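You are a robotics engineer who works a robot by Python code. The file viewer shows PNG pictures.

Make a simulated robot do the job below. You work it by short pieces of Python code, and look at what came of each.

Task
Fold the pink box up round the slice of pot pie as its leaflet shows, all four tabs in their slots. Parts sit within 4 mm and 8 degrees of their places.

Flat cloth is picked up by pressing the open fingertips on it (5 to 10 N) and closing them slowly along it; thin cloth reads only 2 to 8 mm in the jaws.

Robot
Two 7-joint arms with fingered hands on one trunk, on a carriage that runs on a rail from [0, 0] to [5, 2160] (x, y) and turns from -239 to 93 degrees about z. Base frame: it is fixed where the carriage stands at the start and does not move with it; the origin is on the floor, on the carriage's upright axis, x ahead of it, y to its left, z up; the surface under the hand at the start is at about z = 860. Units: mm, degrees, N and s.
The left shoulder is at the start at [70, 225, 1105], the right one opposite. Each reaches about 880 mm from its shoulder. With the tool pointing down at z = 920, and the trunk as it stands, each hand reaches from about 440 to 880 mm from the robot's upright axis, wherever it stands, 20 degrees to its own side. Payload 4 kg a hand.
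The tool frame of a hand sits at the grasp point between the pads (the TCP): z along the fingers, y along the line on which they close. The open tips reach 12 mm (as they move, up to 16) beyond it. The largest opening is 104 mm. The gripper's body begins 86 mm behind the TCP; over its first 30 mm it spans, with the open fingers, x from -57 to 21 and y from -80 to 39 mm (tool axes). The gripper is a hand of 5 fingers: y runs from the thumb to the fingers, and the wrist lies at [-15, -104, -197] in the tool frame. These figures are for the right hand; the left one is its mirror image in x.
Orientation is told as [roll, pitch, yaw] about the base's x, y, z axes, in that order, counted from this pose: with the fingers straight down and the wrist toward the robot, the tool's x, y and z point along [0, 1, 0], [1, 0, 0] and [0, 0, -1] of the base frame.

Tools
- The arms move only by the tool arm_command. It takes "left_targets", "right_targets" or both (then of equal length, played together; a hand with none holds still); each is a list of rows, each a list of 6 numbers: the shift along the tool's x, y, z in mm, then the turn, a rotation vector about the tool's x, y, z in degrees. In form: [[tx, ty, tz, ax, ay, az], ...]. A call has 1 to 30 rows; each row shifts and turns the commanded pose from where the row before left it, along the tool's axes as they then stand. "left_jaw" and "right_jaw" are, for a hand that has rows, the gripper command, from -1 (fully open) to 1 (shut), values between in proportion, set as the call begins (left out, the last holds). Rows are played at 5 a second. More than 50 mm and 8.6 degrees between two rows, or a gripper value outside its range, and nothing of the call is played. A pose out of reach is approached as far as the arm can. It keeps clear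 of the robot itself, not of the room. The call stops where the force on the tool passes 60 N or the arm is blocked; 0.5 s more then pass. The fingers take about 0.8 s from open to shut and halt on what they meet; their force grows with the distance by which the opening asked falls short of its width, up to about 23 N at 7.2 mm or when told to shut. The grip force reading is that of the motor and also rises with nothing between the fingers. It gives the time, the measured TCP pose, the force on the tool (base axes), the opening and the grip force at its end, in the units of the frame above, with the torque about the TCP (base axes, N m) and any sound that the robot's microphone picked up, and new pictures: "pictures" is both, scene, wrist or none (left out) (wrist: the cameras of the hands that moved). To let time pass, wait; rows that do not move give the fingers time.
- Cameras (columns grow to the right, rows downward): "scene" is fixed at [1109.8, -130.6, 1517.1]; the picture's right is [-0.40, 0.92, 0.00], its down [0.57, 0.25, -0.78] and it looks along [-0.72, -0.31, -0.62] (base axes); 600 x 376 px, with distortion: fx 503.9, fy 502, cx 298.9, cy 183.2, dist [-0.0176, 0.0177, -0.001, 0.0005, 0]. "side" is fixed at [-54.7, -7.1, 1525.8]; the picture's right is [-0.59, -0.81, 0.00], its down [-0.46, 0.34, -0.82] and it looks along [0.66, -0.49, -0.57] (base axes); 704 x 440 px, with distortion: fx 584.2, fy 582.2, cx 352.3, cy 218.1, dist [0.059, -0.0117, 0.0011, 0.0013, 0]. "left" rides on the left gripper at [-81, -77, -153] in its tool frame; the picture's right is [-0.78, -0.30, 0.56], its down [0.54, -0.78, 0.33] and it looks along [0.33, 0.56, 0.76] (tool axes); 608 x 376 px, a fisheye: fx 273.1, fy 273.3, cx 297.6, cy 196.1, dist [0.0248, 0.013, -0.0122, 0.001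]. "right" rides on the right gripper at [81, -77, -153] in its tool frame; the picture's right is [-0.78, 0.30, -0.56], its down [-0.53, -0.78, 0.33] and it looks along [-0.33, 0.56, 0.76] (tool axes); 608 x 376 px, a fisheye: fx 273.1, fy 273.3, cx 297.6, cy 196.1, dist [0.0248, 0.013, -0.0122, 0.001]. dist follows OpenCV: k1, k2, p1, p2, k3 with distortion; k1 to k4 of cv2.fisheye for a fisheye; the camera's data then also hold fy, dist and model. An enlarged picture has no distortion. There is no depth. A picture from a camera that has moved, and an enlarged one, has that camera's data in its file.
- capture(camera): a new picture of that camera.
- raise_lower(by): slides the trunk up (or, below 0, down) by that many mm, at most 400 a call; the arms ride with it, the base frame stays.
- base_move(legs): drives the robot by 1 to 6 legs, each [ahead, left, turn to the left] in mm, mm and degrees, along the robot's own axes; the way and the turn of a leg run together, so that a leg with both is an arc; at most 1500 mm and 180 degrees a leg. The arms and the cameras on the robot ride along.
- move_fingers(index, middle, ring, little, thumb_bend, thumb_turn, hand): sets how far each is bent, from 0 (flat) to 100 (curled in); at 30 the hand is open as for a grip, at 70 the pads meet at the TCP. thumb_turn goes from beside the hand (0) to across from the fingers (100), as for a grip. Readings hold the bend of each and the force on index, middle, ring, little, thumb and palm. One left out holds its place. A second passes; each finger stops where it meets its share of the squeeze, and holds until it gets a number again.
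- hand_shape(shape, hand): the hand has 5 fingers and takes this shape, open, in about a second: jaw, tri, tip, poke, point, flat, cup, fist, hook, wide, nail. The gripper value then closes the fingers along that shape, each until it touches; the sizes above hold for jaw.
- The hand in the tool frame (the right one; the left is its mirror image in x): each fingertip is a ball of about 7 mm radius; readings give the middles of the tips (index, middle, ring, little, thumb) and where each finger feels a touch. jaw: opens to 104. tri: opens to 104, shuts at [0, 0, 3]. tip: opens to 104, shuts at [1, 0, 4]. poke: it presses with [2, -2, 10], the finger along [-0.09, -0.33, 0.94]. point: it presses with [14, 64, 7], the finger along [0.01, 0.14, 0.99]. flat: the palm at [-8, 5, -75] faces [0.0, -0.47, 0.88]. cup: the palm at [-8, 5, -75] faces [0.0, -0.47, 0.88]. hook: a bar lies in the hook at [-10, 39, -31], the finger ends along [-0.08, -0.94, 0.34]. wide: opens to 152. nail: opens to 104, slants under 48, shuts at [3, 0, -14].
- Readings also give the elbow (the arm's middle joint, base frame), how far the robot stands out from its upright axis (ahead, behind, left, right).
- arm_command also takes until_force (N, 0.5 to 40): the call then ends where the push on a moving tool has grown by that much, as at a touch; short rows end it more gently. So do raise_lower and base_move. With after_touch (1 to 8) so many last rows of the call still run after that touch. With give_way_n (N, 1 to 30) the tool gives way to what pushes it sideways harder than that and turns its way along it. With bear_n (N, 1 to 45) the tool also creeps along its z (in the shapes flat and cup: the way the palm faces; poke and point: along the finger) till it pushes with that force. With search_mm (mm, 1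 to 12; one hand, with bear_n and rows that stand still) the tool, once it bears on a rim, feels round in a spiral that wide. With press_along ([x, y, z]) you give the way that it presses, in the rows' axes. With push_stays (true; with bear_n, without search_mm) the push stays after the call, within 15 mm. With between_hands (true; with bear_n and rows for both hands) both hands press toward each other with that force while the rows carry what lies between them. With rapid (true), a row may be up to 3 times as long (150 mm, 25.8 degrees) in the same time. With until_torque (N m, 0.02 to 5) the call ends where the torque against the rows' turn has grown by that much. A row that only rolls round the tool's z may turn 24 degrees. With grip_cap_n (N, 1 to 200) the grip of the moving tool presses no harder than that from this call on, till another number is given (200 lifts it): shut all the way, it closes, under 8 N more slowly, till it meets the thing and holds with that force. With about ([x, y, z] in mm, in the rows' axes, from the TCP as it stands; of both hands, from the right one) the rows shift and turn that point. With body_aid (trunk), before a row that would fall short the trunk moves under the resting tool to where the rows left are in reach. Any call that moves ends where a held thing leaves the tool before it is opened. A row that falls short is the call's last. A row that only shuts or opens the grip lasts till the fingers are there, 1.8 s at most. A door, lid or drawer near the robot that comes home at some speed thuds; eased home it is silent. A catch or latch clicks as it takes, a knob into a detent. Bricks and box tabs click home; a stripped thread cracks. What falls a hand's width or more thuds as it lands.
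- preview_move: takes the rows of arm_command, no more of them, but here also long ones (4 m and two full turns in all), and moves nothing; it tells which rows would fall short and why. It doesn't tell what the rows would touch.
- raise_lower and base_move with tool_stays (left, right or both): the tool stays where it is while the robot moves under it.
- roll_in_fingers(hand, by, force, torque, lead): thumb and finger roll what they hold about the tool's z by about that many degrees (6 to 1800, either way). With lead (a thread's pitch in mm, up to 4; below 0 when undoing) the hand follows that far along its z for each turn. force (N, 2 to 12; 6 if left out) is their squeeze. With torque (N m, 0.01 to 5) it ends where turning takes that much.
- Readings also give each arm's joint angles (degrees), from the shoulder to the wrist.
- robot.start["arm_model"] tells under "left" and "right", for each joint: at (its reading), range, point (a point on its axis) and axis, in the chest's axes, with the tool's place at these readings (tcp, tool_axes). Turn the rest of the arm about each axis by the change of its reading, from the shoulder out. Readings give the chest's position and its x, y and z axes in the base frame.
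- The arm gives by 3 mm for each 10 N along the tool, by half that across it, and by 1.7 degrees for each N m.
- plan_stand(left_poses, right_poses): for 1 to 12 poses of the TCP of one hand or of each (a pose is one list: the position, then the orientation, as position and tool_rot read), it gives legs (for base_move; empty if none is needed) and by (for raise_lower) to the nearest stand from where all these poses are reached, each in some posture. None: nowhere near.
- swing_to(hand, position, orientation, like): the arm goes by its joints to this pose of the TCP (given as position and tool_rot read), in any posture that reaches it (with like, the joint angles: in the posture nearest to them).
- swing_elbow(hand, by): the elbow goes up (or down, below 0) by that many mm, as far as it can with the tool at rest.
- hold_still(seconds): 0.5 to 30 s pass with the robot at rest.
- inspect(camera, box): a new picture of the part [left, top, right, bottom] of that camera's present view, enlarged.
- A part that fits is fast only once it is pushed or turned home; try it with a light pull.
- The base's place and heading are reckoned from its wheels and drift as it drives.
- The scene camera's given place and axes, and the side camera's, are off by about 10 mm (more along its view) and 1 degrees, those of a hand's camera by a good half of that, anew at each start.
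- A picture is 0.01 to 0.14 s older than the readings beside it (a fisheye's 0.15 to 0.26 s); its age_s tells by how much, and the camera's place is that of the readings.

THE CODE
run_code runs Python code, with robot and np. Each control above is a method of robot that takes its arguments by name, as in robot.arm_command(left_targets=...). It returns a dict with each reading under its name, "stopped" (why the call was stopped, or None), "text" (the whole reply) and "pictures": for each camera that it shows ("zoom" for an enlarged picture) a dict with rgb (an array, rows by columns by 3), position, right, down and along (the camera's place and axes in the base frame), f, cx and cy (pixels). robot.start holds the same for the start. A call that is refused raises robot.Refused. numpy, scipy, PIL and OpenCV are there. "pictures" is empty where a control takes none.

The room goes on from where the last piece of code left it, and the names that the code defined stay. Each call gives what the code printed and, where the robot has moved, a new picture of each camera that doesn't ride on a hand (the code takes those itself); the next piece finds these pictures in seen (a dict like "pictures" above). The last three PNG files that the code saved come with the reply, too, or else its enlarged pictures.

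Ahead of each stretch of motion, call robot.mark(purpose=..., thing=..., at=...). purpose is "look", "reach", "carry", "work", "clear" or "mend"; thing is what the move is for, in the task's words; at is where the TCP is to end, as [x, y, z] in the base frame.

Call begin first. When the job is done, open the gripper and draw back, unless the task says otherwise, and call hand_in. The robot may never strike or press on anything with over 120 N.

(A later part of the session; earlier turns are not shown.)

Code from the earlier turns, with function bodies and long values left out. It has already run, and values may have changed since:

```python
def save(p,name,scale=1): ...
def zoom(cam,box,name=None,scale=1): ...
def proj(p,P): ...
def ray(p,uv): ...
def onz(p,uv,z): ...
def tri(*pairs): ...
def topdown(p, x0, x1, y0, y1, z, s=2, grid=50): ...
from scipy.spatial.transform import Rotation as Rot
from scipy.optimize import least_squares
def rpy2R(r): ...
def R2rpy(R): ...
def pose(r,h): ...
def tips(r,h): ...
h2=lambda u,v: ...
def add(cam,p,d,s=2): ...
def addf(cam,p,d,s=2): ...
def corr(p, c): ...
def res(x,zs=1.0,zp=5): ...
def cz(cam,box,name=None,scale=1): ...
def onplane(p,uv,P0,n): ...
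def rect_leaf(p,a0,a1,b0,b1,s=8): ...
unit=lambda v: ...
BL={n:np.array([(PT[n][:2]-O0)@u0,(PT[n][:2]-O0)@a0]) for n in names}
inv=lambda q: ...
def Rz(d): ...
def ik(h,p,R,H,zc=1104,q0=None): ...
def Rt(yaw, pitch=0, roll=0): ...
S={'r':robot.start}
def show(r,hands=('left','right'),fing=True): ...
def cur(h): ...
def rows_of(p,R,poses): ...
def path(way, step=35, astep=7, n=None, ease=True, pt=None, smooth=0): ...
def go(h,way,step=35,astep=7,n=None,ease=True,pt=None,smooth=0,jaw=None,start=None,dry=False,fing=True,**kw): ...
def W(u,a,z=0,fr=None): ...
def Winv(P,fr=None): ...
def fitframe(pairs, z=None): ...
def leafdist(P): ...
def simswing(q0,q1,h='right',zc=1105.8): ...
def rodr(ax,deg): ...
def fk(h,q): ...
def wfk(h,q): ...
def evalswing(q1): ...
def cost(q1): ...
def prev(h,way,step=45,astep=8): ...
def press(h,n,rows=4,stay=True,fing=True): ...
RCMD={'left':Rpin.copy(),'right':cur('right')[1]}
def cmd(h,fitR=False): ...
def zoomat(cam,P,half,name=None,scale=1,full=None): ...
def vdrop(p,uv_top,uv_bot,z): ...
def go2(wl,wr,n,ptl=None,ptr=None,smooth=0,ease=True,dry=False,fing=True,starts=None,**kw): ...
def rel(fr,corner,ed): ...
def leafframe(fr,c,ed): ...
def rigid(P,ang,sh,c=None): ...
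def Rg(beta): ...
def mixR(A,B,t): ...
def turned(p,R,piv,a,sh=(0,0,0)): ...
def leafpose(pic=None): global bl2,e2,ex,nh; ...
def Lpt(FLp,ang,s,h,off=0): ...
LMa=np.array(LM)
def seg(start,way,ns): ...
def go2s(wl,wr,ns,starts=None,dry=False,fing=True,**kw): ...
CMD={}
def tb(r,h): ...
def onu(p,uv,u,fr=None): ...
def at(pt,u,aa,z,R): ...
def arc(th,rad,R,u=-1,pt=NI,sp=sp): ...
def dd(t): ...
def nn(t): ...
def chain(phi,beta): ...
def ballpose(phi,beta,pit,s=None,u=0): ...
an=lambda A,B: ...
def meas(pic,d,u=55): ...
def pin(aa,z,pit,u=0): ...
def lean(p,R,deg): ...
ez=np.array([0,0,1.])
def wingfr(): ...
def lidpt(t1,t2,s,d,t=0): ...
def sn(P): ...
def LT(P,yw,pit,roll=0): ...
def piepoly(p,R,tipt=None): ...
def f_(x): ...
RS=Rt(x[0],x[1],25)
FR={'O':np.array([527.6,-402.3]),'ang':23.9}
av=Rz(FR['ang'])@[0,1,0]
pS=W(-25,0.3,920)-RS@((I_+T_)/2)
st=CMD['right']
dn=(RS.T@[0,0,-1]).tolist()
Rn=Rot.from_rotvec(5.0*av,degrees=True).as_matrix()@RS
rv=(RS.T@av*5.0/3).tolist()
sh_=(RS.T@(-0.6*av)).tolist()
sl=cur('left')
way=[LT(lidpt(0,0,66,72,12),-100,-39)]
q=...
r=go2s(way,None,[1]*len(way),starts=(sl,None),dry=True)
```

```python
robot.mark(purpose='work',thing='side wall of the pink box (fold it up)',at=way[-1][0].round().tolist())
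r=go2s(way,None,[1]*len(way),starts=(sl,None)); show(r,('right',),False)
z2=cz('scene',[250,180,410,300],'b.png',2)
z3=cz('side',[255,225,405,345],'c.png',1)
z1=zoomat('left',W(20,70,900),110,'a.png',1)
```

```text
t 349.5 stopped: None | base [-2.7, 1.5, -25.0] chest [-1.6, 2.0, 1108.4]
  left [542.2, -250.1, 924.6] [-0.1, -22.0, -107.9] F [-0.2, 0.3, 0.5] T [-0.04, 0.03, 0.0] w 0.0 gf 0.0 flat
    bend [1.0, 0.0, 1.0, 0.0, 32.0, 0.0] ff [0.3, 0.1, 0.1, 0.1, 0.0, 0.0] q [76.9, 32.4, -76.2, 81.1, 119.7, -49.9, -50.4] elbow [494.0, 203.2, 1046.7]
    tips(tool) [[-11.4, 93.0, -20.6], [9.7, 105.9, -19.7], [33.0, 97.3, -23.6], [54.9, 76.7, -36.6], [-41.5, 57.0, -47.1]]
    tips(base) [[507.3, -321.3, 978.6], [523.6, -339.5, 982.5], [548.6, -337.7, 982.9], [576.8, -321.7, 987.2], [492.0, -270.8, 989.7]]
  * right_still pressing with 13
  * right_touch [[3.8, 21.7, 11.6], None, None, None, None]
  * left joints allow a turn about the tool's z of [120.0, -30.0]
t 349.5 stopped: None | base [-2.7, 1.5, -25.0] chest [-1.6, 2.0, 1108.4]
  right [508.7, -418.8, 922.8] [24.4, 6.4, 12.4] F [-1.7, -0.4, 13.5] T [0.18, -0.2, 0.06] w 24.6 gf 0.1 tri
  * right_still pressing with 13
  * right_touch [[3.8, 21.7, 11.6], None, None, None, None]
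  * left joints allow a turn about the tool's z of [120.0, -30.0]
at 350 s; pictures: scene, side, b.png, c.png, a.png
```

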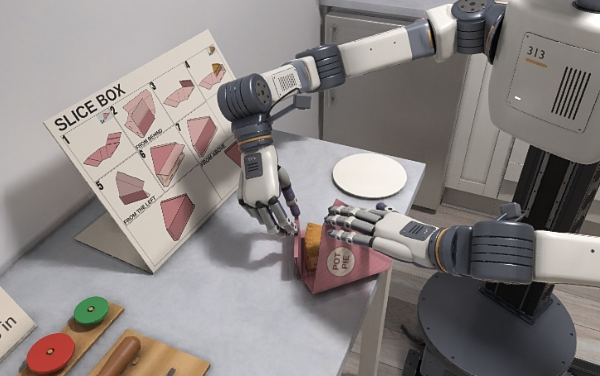

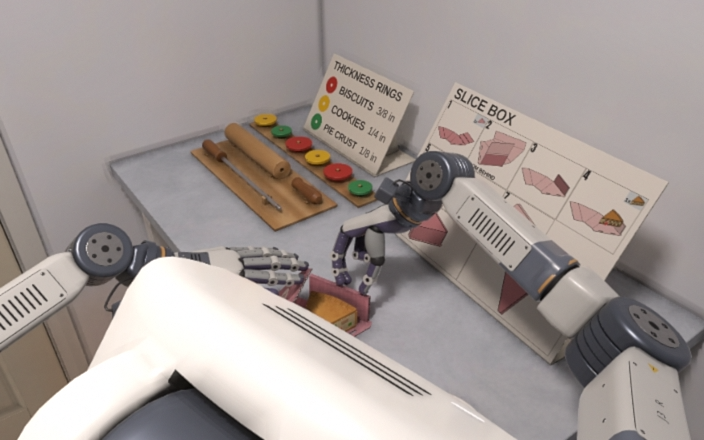

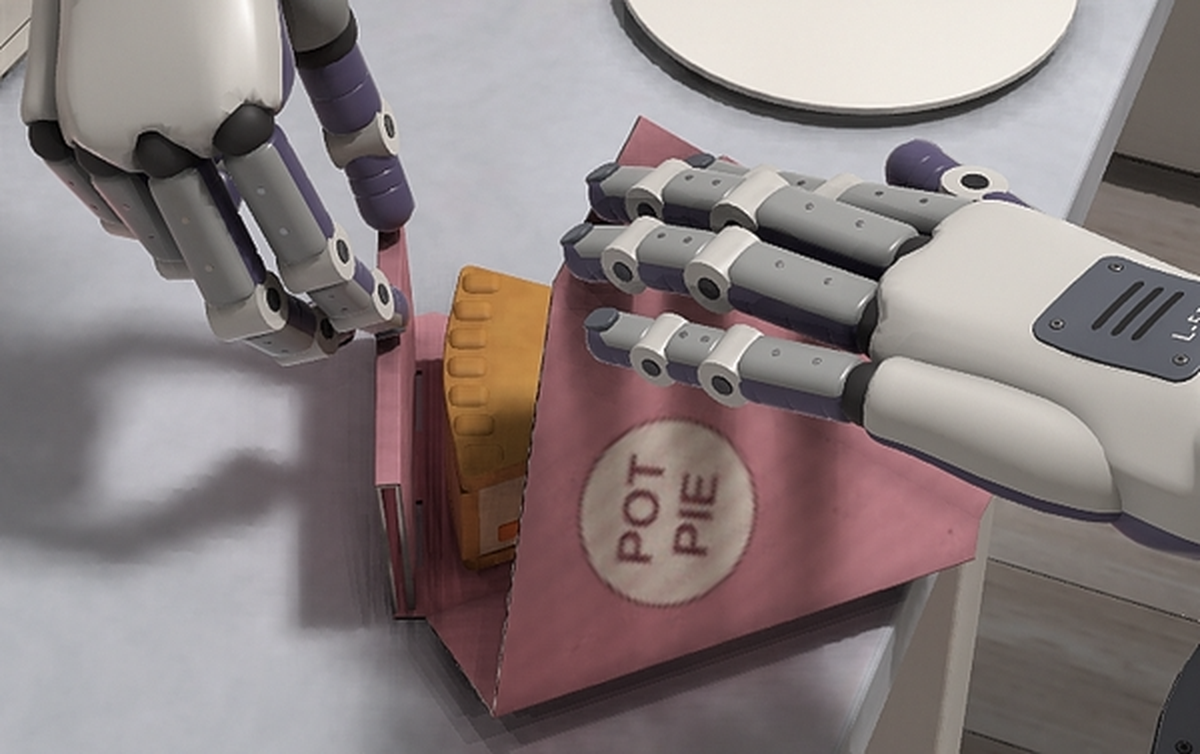

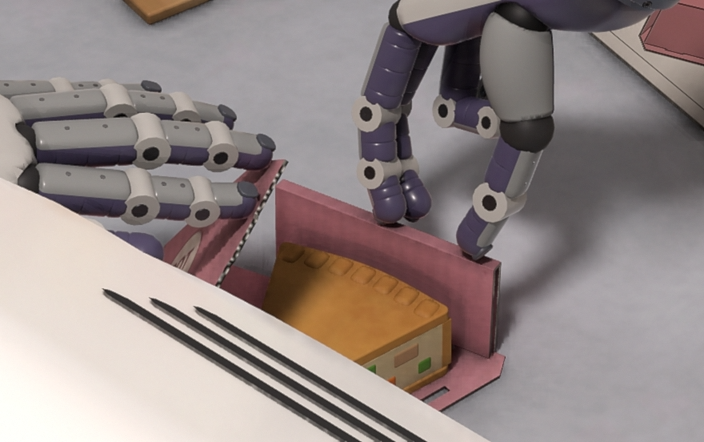

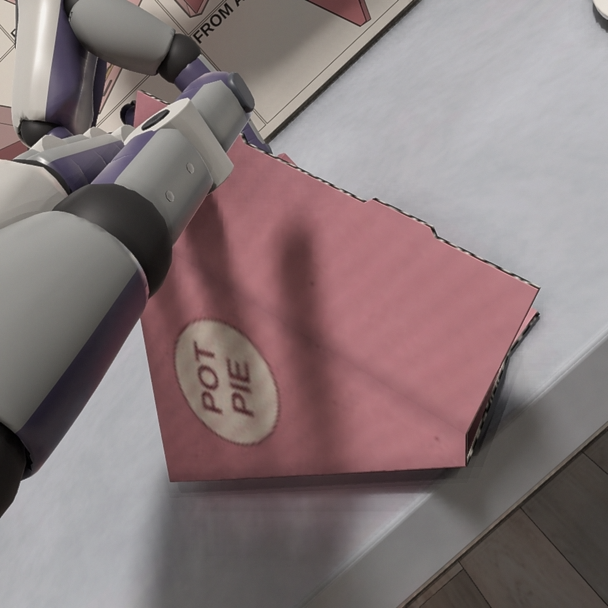

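```python
def rotabout(P,A,B,deg):
    return A+Rot.from_rotvec(unit(B-A)*deg,degrees=True).apply(np.array(P)-A)
BLW=dict(BL)
def wingpts(t1,t2,t3,fr=None,extra=None):
    P={k:W(*BL[k],862.1,fr) for k in ('B2','B6','W1','W2','L1','L2','F1','F2','B5','B4','B3','B1','S3','S4')}
    e3=unit(P['L2']-P['L1']); o3=np.cross(e3,ez)
    for nm,x in (('T3',34.7),('T4',99.6)): P[nm]=P['L1']+x*e3+51.0*o3
    fl=['F1','F2','T3','T4']
    if extra:
        for k,(x,e,t) in extra.items(): P[k]=P['L1']+x*e3+e*o3-t*ez; fl.append(k)
    for k in fl: P[k]=rotabout(P[k],P['L1'],P['L2'],-t3)
    for k in fl+['L1','L2']: P[k]=rotabout(P[k],P['W1'],P['W2'],-t2)
    for k in fl+['L1','L2','W1','W2']: P[k]=rotabout(P[k],P['B2'],P['B6'],-t1)
    return P
def fitwing(obs,x0,free=False):
    def f(x):
        fr={'O':FR['O']+x[3:5],'ang':FR['ang']+x[5]} if free else None
        P=wingpts(*x[:3],fr); out=[]
        for pic,sc,d in obs:
            for k,v in d.items():
                o,dr=ray(pic,h2(*v) if sc==2 else v); w=P[k]-o; dr=unit(dr); out+=list(w-dr*(w@dr))
        return np.r_[out,1e-3*(np.array(x[:3])-x0[:3])]
    s=least_squares(f,list(x0)+([0,0,0] if free else [])); print('angles',s.x.round(1),'res',np.linalg.norm(s.fun[:-3].reshape(-1,3),axis=1).round(1)); return s.x
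print({k:Winv(v).round(1) for k,v in wingpts(90,90,90).items()})
x=fitwing([(z2,2,{'W1':(497,715),'W2':(975,559),'B2':(426,620),'F1':(640,117)}),(z1,1,{'W1':(169,481),'W2':(466,466),'L2':(468,432),'F2':(539,288),'F1':(137,93)})],[25,100,0])
x=fitwing([(z2,2,{'W1':(497,715),'W2':(975,559),'B2':(426,620),'F1':(640,117)})],[25,100,0])
print({k:sn(v).round() for k,v in wingpts(*x).items()}); print([sn(t).round() for t in tips(S['r'],'left')])
```

```text
{'B2': array([ 55.9,   8.3, 862.1]), 'B6': array([  5.1, 138.2, 862.1]), 'W1': array([ 55.8,   8.5, 912.1]), 'W2': array([  5.1, 138.2, 911.9]), 'L1': array([-55.8,   8.5, 912. ]), 'L2': array([ -4.7, 138.4, 911.9]), 'F1': array([-55.6,   9.1, 863.5]), 'F2': array([ -4.8, 138. , 863.3]), 'B5': array([-12.6, 141. , 862.1]), 'B4': array([-63.3,  11.1, 862.1]), 'B3': array([-59.9,  -0.1, 862.1]), 'B1': array([ 55.7,   0.1, 862.1]), 'S3': array([-42.7,  41.1, 862.1]), 'S4': array([-19.1, 101.6, 862.1]), 'T3': array([-43.1,  40.8, 861. ]), 'T4': array([-19.3, 101.2, 860.9])}
angles [ 18.1 106.2  -6.4] res [1.6 1.1 0.5 2.9 0.9 1.5 1.5 2.  2.1]
angles [ 16.4 108.6   1.8] res [0.6 0.5 0.5 0. ]
{'B2': array([0., 0., 0.]), 'B6': array([139.,   0.,   0.]), 'W1': array([ 0., 48., 14.]), 'W2': array([139.,  48.,  14.]), 'L1': array([ 41., -12.,  99.]), 'L2': array([143.,  43.,  21.]), 'F1': array([ 74., -33., 127.]), 'F2': array([176.,  21.,  50.]), 'B5': array([148., -16.,   0.]), 'B4': array([  46., -110.,    0.]), 'B3': array([  34., -111.,    0.]), 'B1': array([-8., -3.,  0.]), 'S3': array([ 66., -80.,   0.]), 'S4': array([114., -36.,   0.]), 'T3': array([101., -21., 110.]), 'T4': array([148.,   4.,  73.])}
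[array([ 84., -12., 116.]), array([ 60., -13., 120.]), array([ 43.,   6., 121.]), array([ 34.,  37., 125.]), array([130.,  13., 128.])]
at 350 s; pictures: none, as the robot has not moved
```

```python
def SN(s,r_,z):
    b2,sh,nn=wingfr(); return b2+s*sh+r_*nn+z*ez
sl=cur('left')
LMa=np.array([10.3,105.8,-19.6])
way=[LT(SN(58,0,125),-108,-22),LT(SN(52,30,122),-108,-21),LT(SN(42,58,100),-108,-19,-1),LT(SN(31,68,66),-108,-16.5,-2.5),LT(SN(21,69,32),-108,-14,-4),LT(SN(17,67,14),-108,-12,-5),LT(SN(16,64,9),-108,-12,-5)]
robot.mark(purpose='reach',thing='side wall of the pink box',at=way[-1][0].round().tolist())
print(go2s(way,None,[1]*len(way),starts=(sl,None),dry=True)['text'][:5])
r=go2s(way,None,[1]*len(way),starts=(sl,None)); print([sn(t).round(1) for t in tips(S['r'],'left')])
z2=cz('scene',[250,190,410,320],'b.png',2)
z3=cz('side',[255,225,405,345],'c.png',1)
z1=zoomat('left',SN(50,30,30),110,'a.png',1)
```

```text
every row is in reach
left fingertips at the last pose, as now bent (base frame): [[592.0, -295.0, 873.0], [608.0, -314.0, 873.0], [633.0, -313.0, 873.0], [662.0, -299.0, 878.0], [579.0, -248.0, 893.0]]
every
t 351.5 stopped: None | base [-2.7, 1.5, -25.0] chest [-0.9, 1.1, 1106.7]
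  left [631.1, -215.2, 834.2] [-5.2, -12.6, -107.0] F [4.0, -2.5, 3.5] T [-0.22, 0.3, 0.45] w 0.0 gf 0.1 flat
    bend [1.0, 0.0, 1.0, 0.0, 32.0, 0.0] ff [0.0, 5.2, 0.0, 0.0, 0.0, 0.0] q [74.3, 22.2, -75.7, 49.0, 121.2, -66.9, -67.4] elbow [485.7, 146.4, 1025.0]
    tips(tool) [[-11.4, 93.0, -20.6], [13.6, 108.6, -21.9], [33.0, 97.3, -23.6], [54.9, 76.7, -36.6], [-41.5, 57.0, -47.1]]
    tips(base) [[596.9, -294.7, 875.5], [616.3, -316.8, 878.0], [638.1, -312.0, 875.4], [666.7, -297.2, 881.6], [582.6, -247.0, 896.1]]
  * left_touch [None, [9.6, 117.8, -23.0], None, None, None]
  * right_still pressing with 13
  * right_touch [[5.6, 22.6, 11.4], None, None, None, None]
  * left joints allow a turn about the tool's z of [20.0, -190.0]
[array([39.1, 70.1, 13.4]), array([ 9.8, 68.1, 15.9]), array([-2.3, 86.9, 13.3]), array([-12.2, 117.5,  19.5]), array([82.9, 94. , 34. ])]
at 351 s; pictures: scene, side, b.png, c.png, a.png
```

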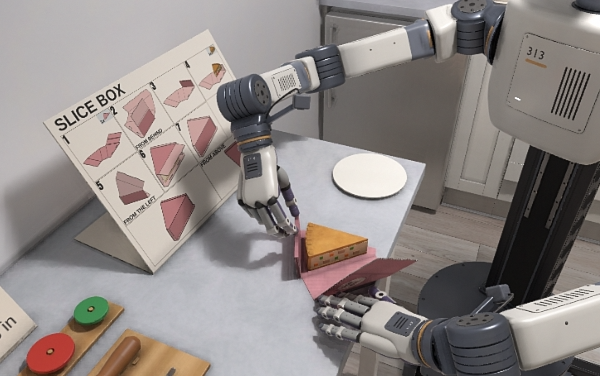

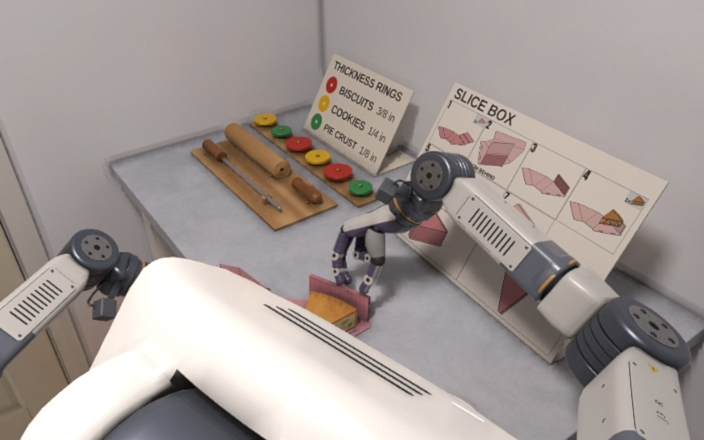

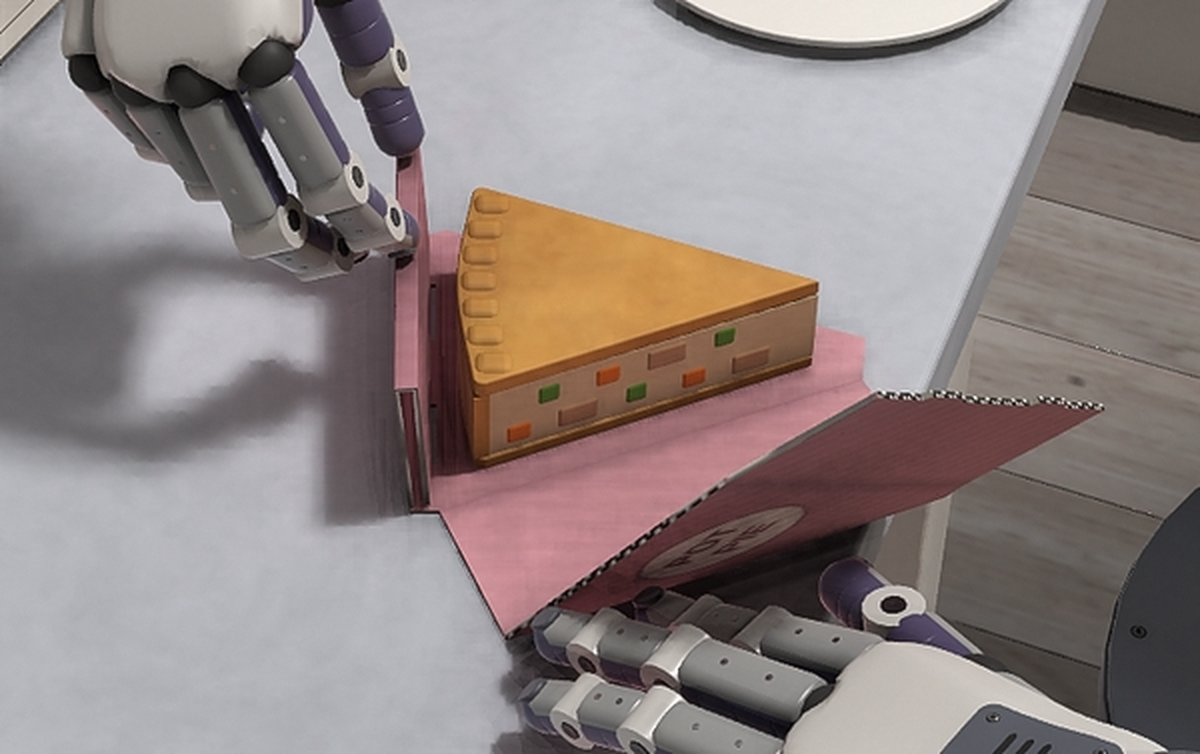

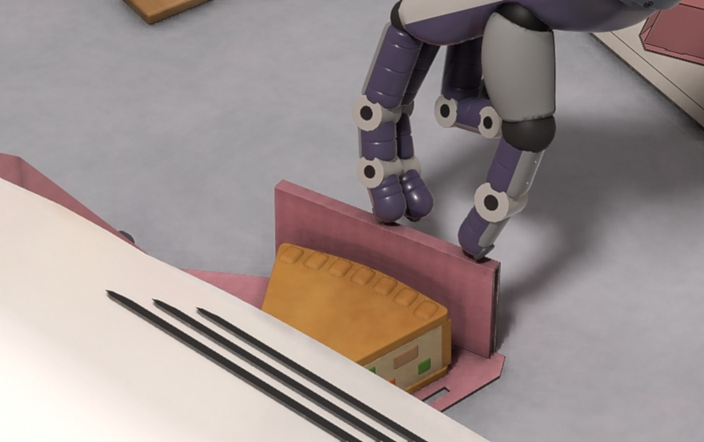

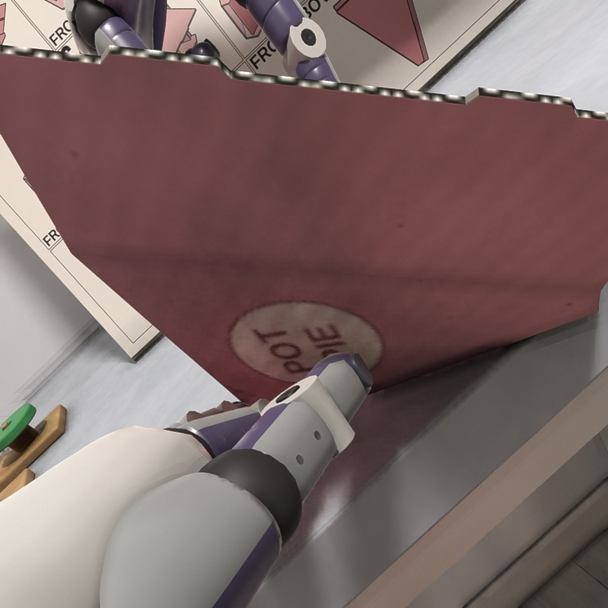

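```python
x=fitwing([(z2,2,{'W1':(507,638),'B2':(439,512),'F1':(877,396),'F2':(1103,407),'L2':(949,496)})],[5,55,0])
print({k:sn(v).round() for k,v in wingpts(*x).items()})
p,R=cur('left'); print('touch',sn(p+R@np.array([9.6,117.8,-23.0])))
z4=cz('scene',[295,265,365,315],'a.png',2)
z5=zoomat('left',SN(50,50,10),50,'b.png',2)
```

```text
angles [-3.1 67.8  2.8] res [2.  0.2 0.4 1.3 4.5]
{'B2': array([0., 0., 0.]), 'B6': array([139.,   0.,   0.]), 'W1': array([ 0., 50., -3.]), 'W2': array([139.,  50.,  -3.]), 'L1': array([41., 94., 91.]), 'L2': array([143.,  54.,   6.]), 'F1': array([ 74., 107., 124.]), 'F2': array([176.,  67.,  39.]), 'B5': array([148., -16.,   0.]), 'B4': array([  46., -110.,    0.]), 'B3': array([  34., -111.,    0.]), 'B1': array([-8., -3.,  0.]), 'S3': array([ 66., -80.,   0.]), 'S4': array([114., -36.,   0.]), 'T3': array([101.,  98., 105.]), 'T4': array([149.,  79.,  65.])}
touch [ 9.2  58.62 19.3 ]
at 351 s; pictures: a.png, b.png
```

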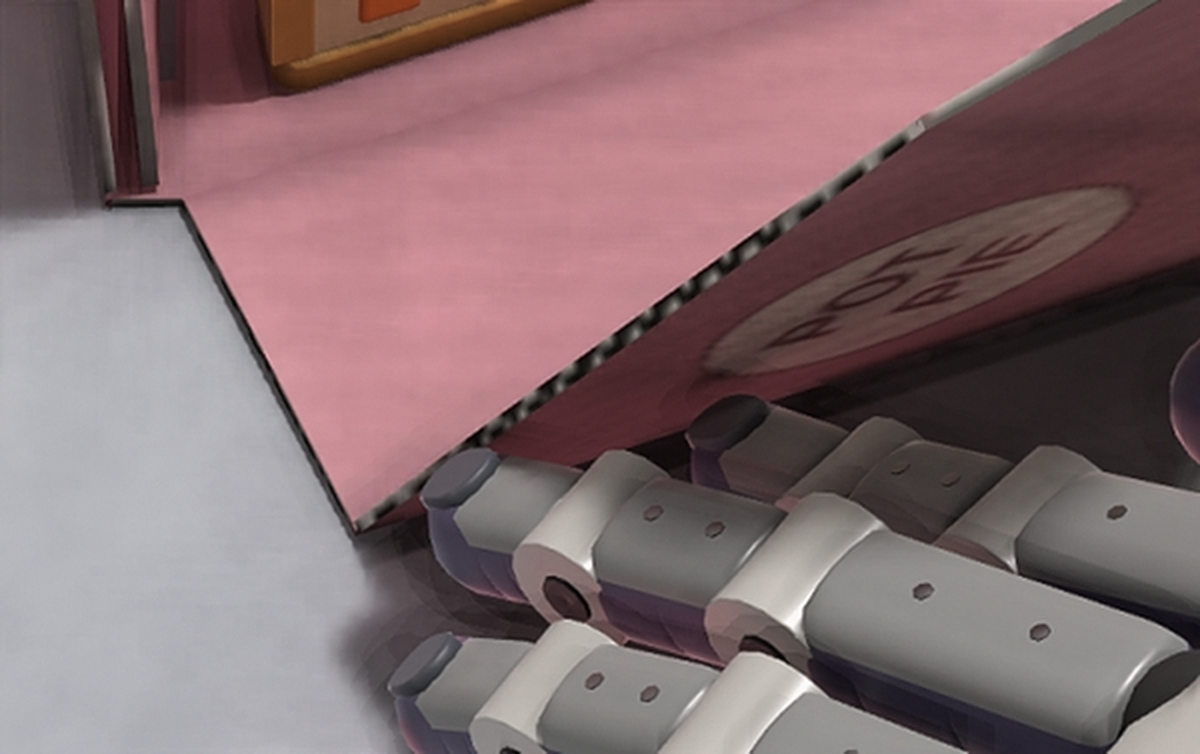

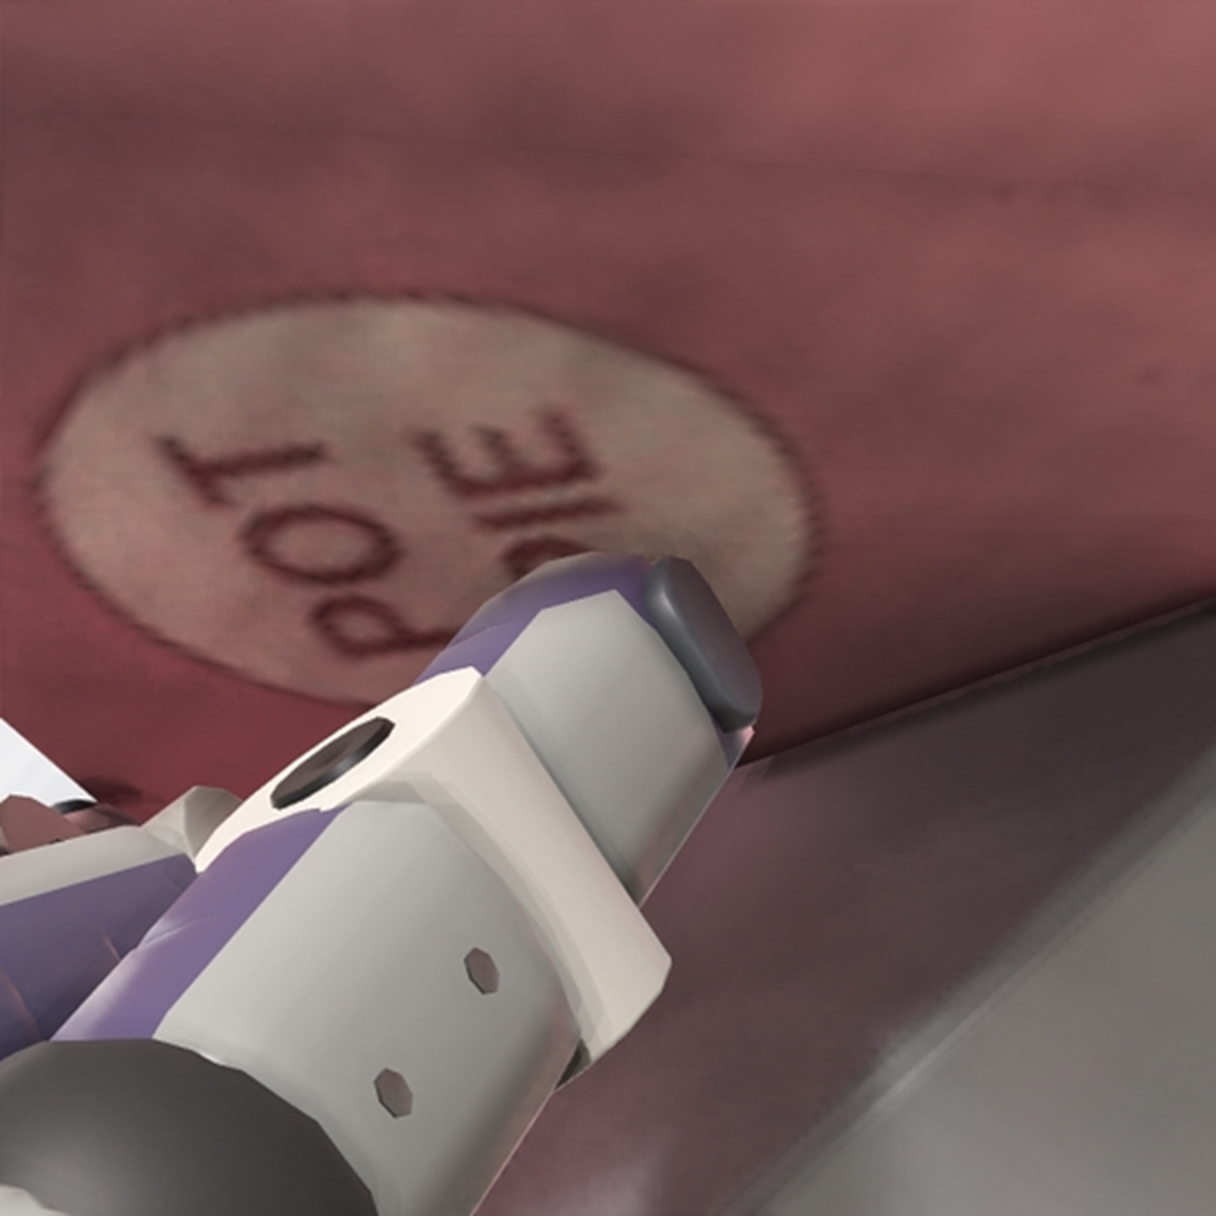

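```python
sl=CMD['left']
way=[LT(SN(8,66,15),-108,-12,-5),LT(SN(5,76,17),-109,-9,-4),LT(SN(9,79,15),-112,-2,-2.5),LT(SN(15,76,11),-114.5,5,-1),LT(SN(19,71,8),-116,9,0)]
robot.mark(purpose='mend',thing='side wall of the pink box (fingertip to its outer crease)',at=way[-1][0].round().tolist())
t=go2s(way,None,[1]*len(way),starts=(sl,None),dry=True)['text']
assert t.startswith('every')
r=go2s(way,None,[1]*len(way),starts=(sl,None)); print([sn(t).round(1) for t in tips(S['r'],'left')])
z2=cz('scene',[250,190,430,325],'b.png',2)
z4=cz('scene',[295,265,365,315],'a.png',2)
z5=zoomat('left',SN(40,50,10),60,'c.png',1)
```

```text
every row is in reach
left fingertips at the last pose, as now bent (base frame): [[597.0, -287.0, 875.0], [613.0, -312.0, 873.0], [635.0, -310.0, 877.0], [663.0, -303.0, 892.0], [584.0, -245.0, 906.0]]
t 353.0 stopped: None | base [-2.7, 1.5, -25.0] chest [-1.7, -0.2, 1110.3]
  left [648.9, -206.9, 868.8] [0.2, 9.0, -116.2] F [-0.1, 0.4, -0.1] T [0.0, 0.01, 0.01] w 0.0 gf 0.0 flat
    bend [2.0, 1.0, 1.0, 0.0, 32.0, 0.0] ff [0.0, 0.1, 0.1, 0.0, 0.0, 0.0] q [85.6, 14.7, -85.6, 43.4, 110.0, -76.8, -66.2] elbow [486.8, 98.4, 1082.2]
    tips(tool) [[-11.6, 93.0, -19.7], [9.9, 103.5, -15.9], [33.0, 97.3, -23.6], [54.9, 76.7, -36.6], [-41.5, 57.0, -47.1]]
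    tips(base) [[596.5, -286.9, 873.7], [611.5, -305.2, 868.3], [634.4, -311.0, 877.0], [662.1, -304.2, 893.1], [583.4, -245.6, 906.3]]
  * right_still pressing with 13
  * right_touch [[7.1, 21.8, 11.3], None, None, None, None]
  * left joints allow a turn about the tool's z of [10.0, -180.0]
[array([44.9, 75.4, 11.6]), array([21.4, 73. ,  6.2]), array([ 1. , 85. , 14.9]), array([-13.8, 109.3,  31. ]), array([83.3, 95.5, 44.2])]
at 353 s; pictures: scene, side, b.png, a.png, c.png
```

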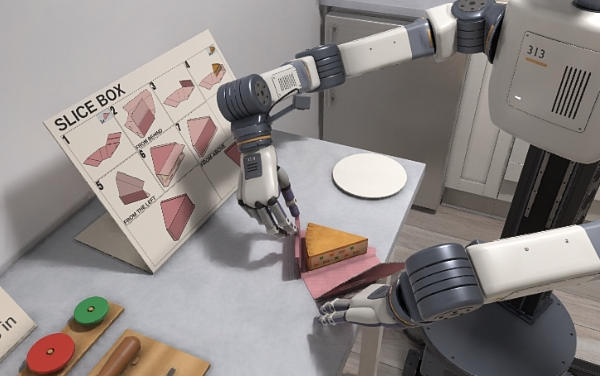

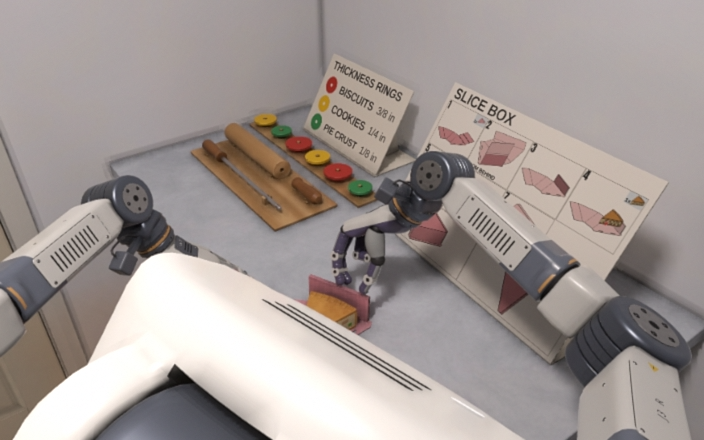

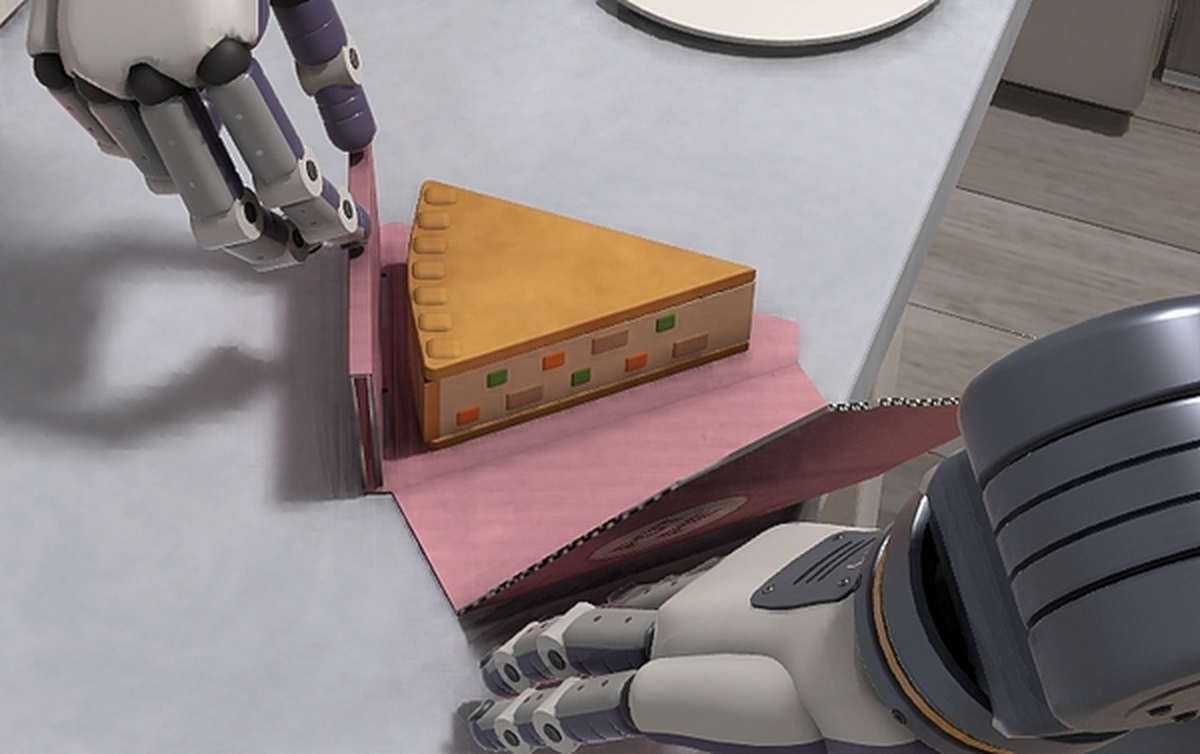

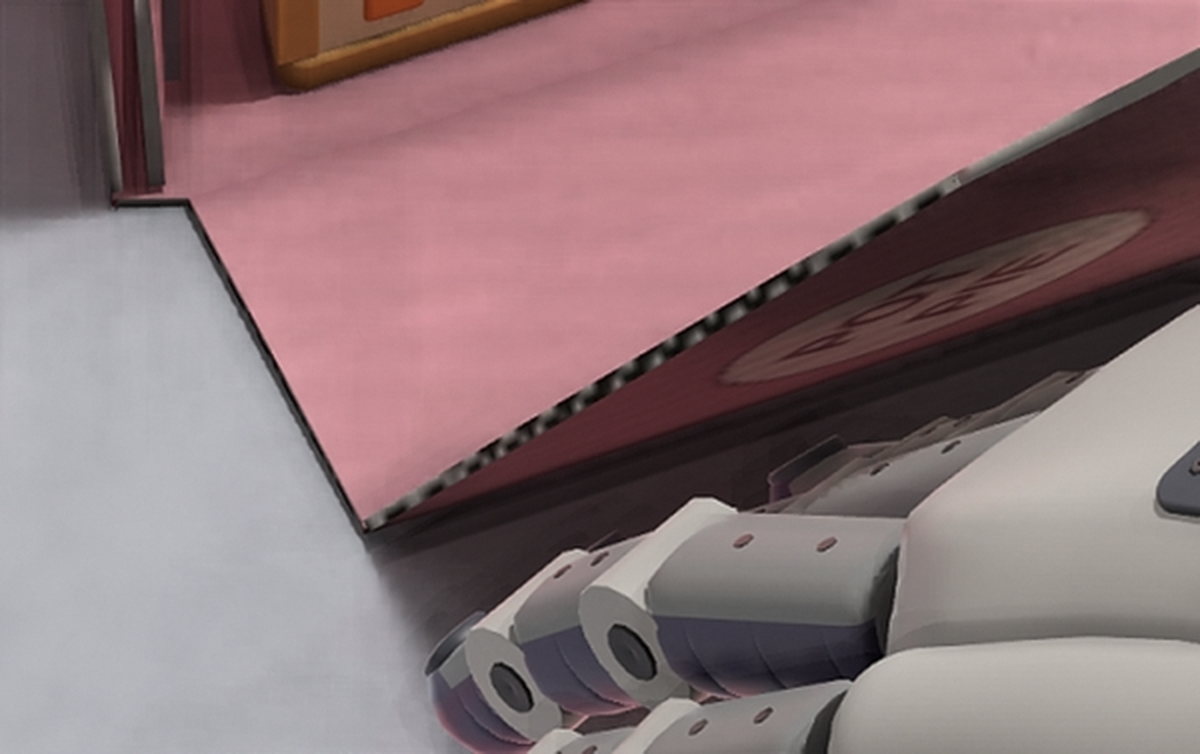

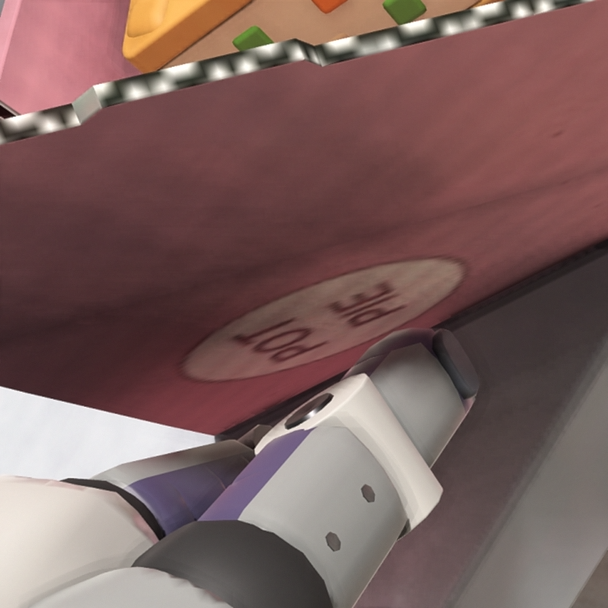

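```python
fs=fitframe({k:onz(z2,h2(*v),863) for k,v in {'B5':(800,322),'B6':(798,368),'B2':(393,491),'W1':(460,610)}.items()})
x=fitwing([(z2,2,{'W1':(460,613),'B2':(393,492),'F1':(829,405),'L1':(677,483)}),(z4,2,{'W1':(367,528),'L1':(957,178),'B2':(189,203)})],[0,60,0],free=True)
print({k:sn(v).round() for k,v in wingpts(*x[:3]).items()})
```

```text
frame [ 527.12 -401.61] 23.99 res [0.9 1.9 0.1 1.3]
angles [ 0.2 61.2  1.8 -0.8  0.8  0.1] res [0.7 0.1 0.2 0.1 0.2 0.1 0.3]
{'B2': array([0., 0., 0.]), 'B6': array([139.,   0.,   0.]), 'W1': array([ 0., 50.,  0.]), 'W2': array([139.,  50.,   0.]), 'L1': array([ 41., 100.,  91.]), 'L2': array([143.,  54.,   8.]), 'F1': array([ 74., 115., 123.]), 'F2': array([176.,  70.,  40.]), 'B5': array([148., -16.,   0.]), 'B4': array([  46., -110.,    0.]), 'B3': array([  34., -111.,    0.]), 'B1': array([-8., -3.,  0.]), 'S3': array([ 66., -80.,   0.]), 'S4': array([114., -36.,   0.]), 'T3': array([101., 105., 104.]), 'T4': array([149.,  84.,  66.])}
at 353 s; pictures: none, as the robot has not moved
```

```python
FR={'O':np.array([526.9,-401.6]),'ang':24.0}; uv_=Rz(FR['ang'])@[1,0,0]; av=Rz(FR['ang'])@[0,1,0]; yaw=FR['ang']-90
b2,sh,nn=wingfr()
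def arcrows(R,rad,a0,a1,n):
    out=[]; A=np.radians(np.linspace(a0,a1,n+1))
    for i in range(n):
        d=rad*((np.cos(A[i+1])-np.cos(A[i]))*nn+(np.sin(A[i+1])-np.sin(A[i]))*ez); out.append([*(R.T@d).round(3),0,0,0])
    return [[float(v) for v in r_] for r_ in out]
def radial(R,a): return (R.T@(-np.cos(np.radians(a))*nn-np.sin(np.radians(a))*ez)).tolist()
st=CMD['left']; RL=st[1]
robot.mark(purpose='work',thing='side wall of the pink box (fold it up)',at=(st[0]-25*nn+35*ez).round().tolist())
r=go2s([(st[0]-8*nn-3*sh,RL)],None,[2],starts=(st,None),fing=False)
r=robot.arm_command(left_targets=[[0]*6]*2+arcrows(RL,55,7,35,7)+[[0]*6]*2,bear_n=3.5,press_along=radial(RL,17)); show(r,('left',)); print([sn(t).round(1) for t in tips(S['r'],'left')])
z2=cz('scene',[250,190,430,325],'b.png',2)
z4=cz('scene',[285,250,365,310],'a.png',2)
```

```text
t 354.1 stopped: None | base [-2.7, 1.5, -25.0] chest [-1.7, -0.1, 1110.3]
  left [646.8, -213.0, 869.7] [0.3, 8.7, -116.3] F [-0.3, -1.1, -0.3] T [0.01, -0.02, -0.02] w 0.0 gf 0.1 flat
  * right_still pressing with 13
  * right_touch [[6.9, 22.8, 11.3], None, None, None, None]
  * left joints allow a turn about the tool's z of [10.0, -180.0]
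t 356.8 stopped: None | base [-2.7, 1.5, -25.0] chest [-1.4, -0.1, 1110.3]
  left [633.9, -226.1, 891.7] [0.2, 8.8, -116.3] F [1.4, 0.9, 0.0] T [0.02, 0.01, 0.02] w 0.0 gf 0.0 flat
    bend [0.0, 0.0, 1.0, 0.0, 32.0, 0.0] ff [0.1, 1.3, 0.0, 0.0, 0.0, 0.0] q [87.2, 13.2, -84.7, 45.1, 109.3, -77.4, -62.2] elbow [487.6, 88.8, 1097.4]
    tips(tool) [[-12.1, 96.7, -24.2], [10.5, 106.5, -19.8], [33.0, 97.3, -23.6], [54.9, 76.7, -36.6], [-41.5, 57.0, -47.1]]
    tips(base) [[579.0, -309.7, 900.8], [595.3, -327.8, 895.0], [619.2, -330.1, 900.3], [646.9, -323.4, 916.3], [568.4, -264.6, 929.4]]
  * left_mean force [1.0, 1.0, -0.22]
  * left_touch [None, [7.1, 113.8, -18.2], None, None, None]
  * right_mean force [0.77, -2.08, 12.53]
  * right_still pressing with 13
  * right_touch [[8.0, 20.8, 12.0], None, None, None, None]
  * left joints allow a turn about the tool's z of [10.0, -180.0]
[array([40.1, 46.9, 38.7]), array([15.8, 45.5, 32.9]), array([-2.9, 60.6, 38.2]), array([-17.8,  85. ,  54.2]), array([79.4, 71.6, 67.3])]
at 357 s; pictures: scene, side, b.png, a.png
```

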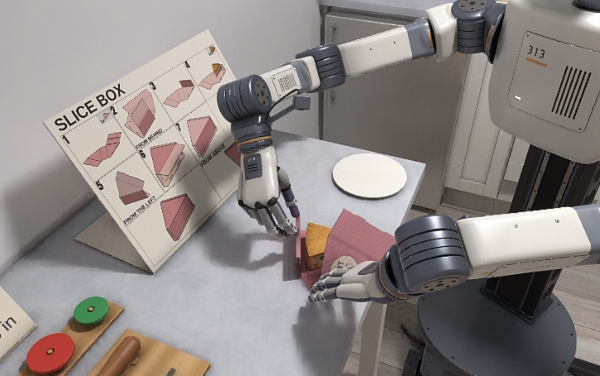

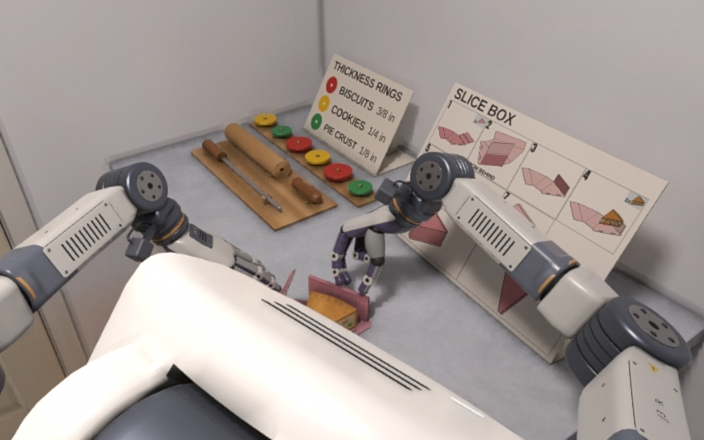

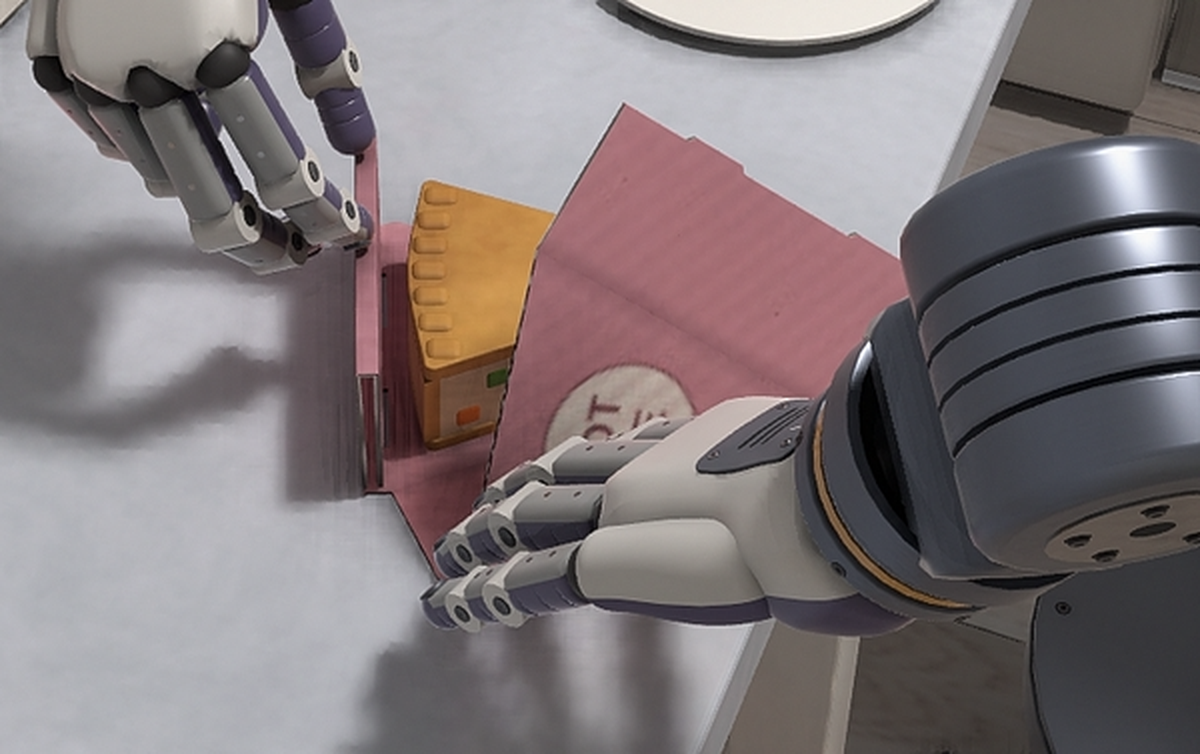

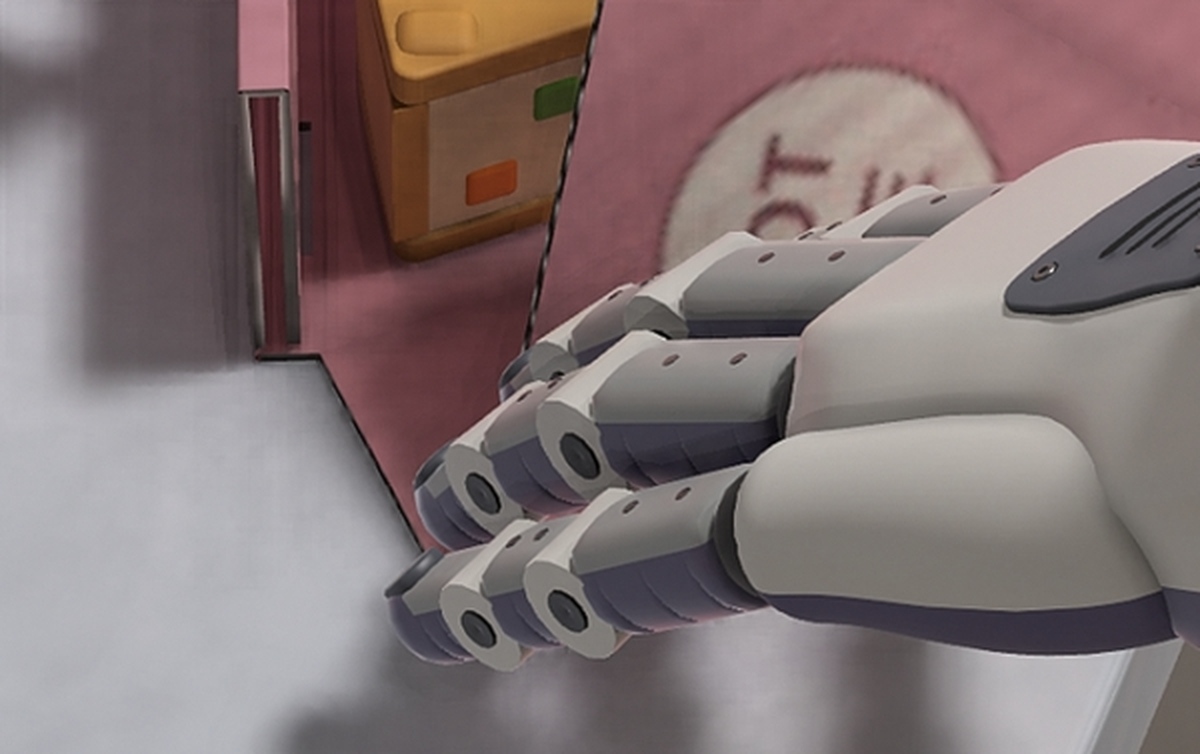

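```python
x=fitwing([(z2,2,{'B2':(393,492),'F1':(624,103),'L1':(538,247)}),(z4,2,{'B2':(320,355)})],[10,100,0])
print({k:sn(v).round() for k,v in wingpts(*x[:3]).items()})
p,R=cur('left'); print('touch',sn(p+R@np.array([7.1,113.8,-18.2])))
z5=zoomat('left',SN(70,40,30),110,'a.png',2)
z3=cz('side',[255,245,385,345],'c.png',1)
```

```text
angles [  0.9 111.4   2.7] res [0.1 0.4 0.5 0.2]
{'B2': array([0., 0., 0.]), 'B6': array([139.,  -0.,   0.]), 'W1': array([ 0., 50.,  1.]), 'W2': array([139.,  50.,   1.]), 'L1': array([41., 10., 97.]), 'L2': array([143.,  46.,   9.]), 'F1': array([ 74.,  -5., 129.]), 'F2': array([176.,  31.,  41.]), 'B5': array([148., -16.,   0.]), 'B4': array([  46., -110.,    0.]), 'B3': array([  34., -111.,    0.]), 'B1': array([-8., -3.,  0.]), 'S3': array([ 66., -80.,   0.]), 'S4': array([114., -36.,   0.]), 'T3': array([101.,   3., 109.]), 'T4': array([148.,  20.,  68.])}
touch [16.83 37.81 30.2 ]
at 357 s; pictures: a.png, c.png
```

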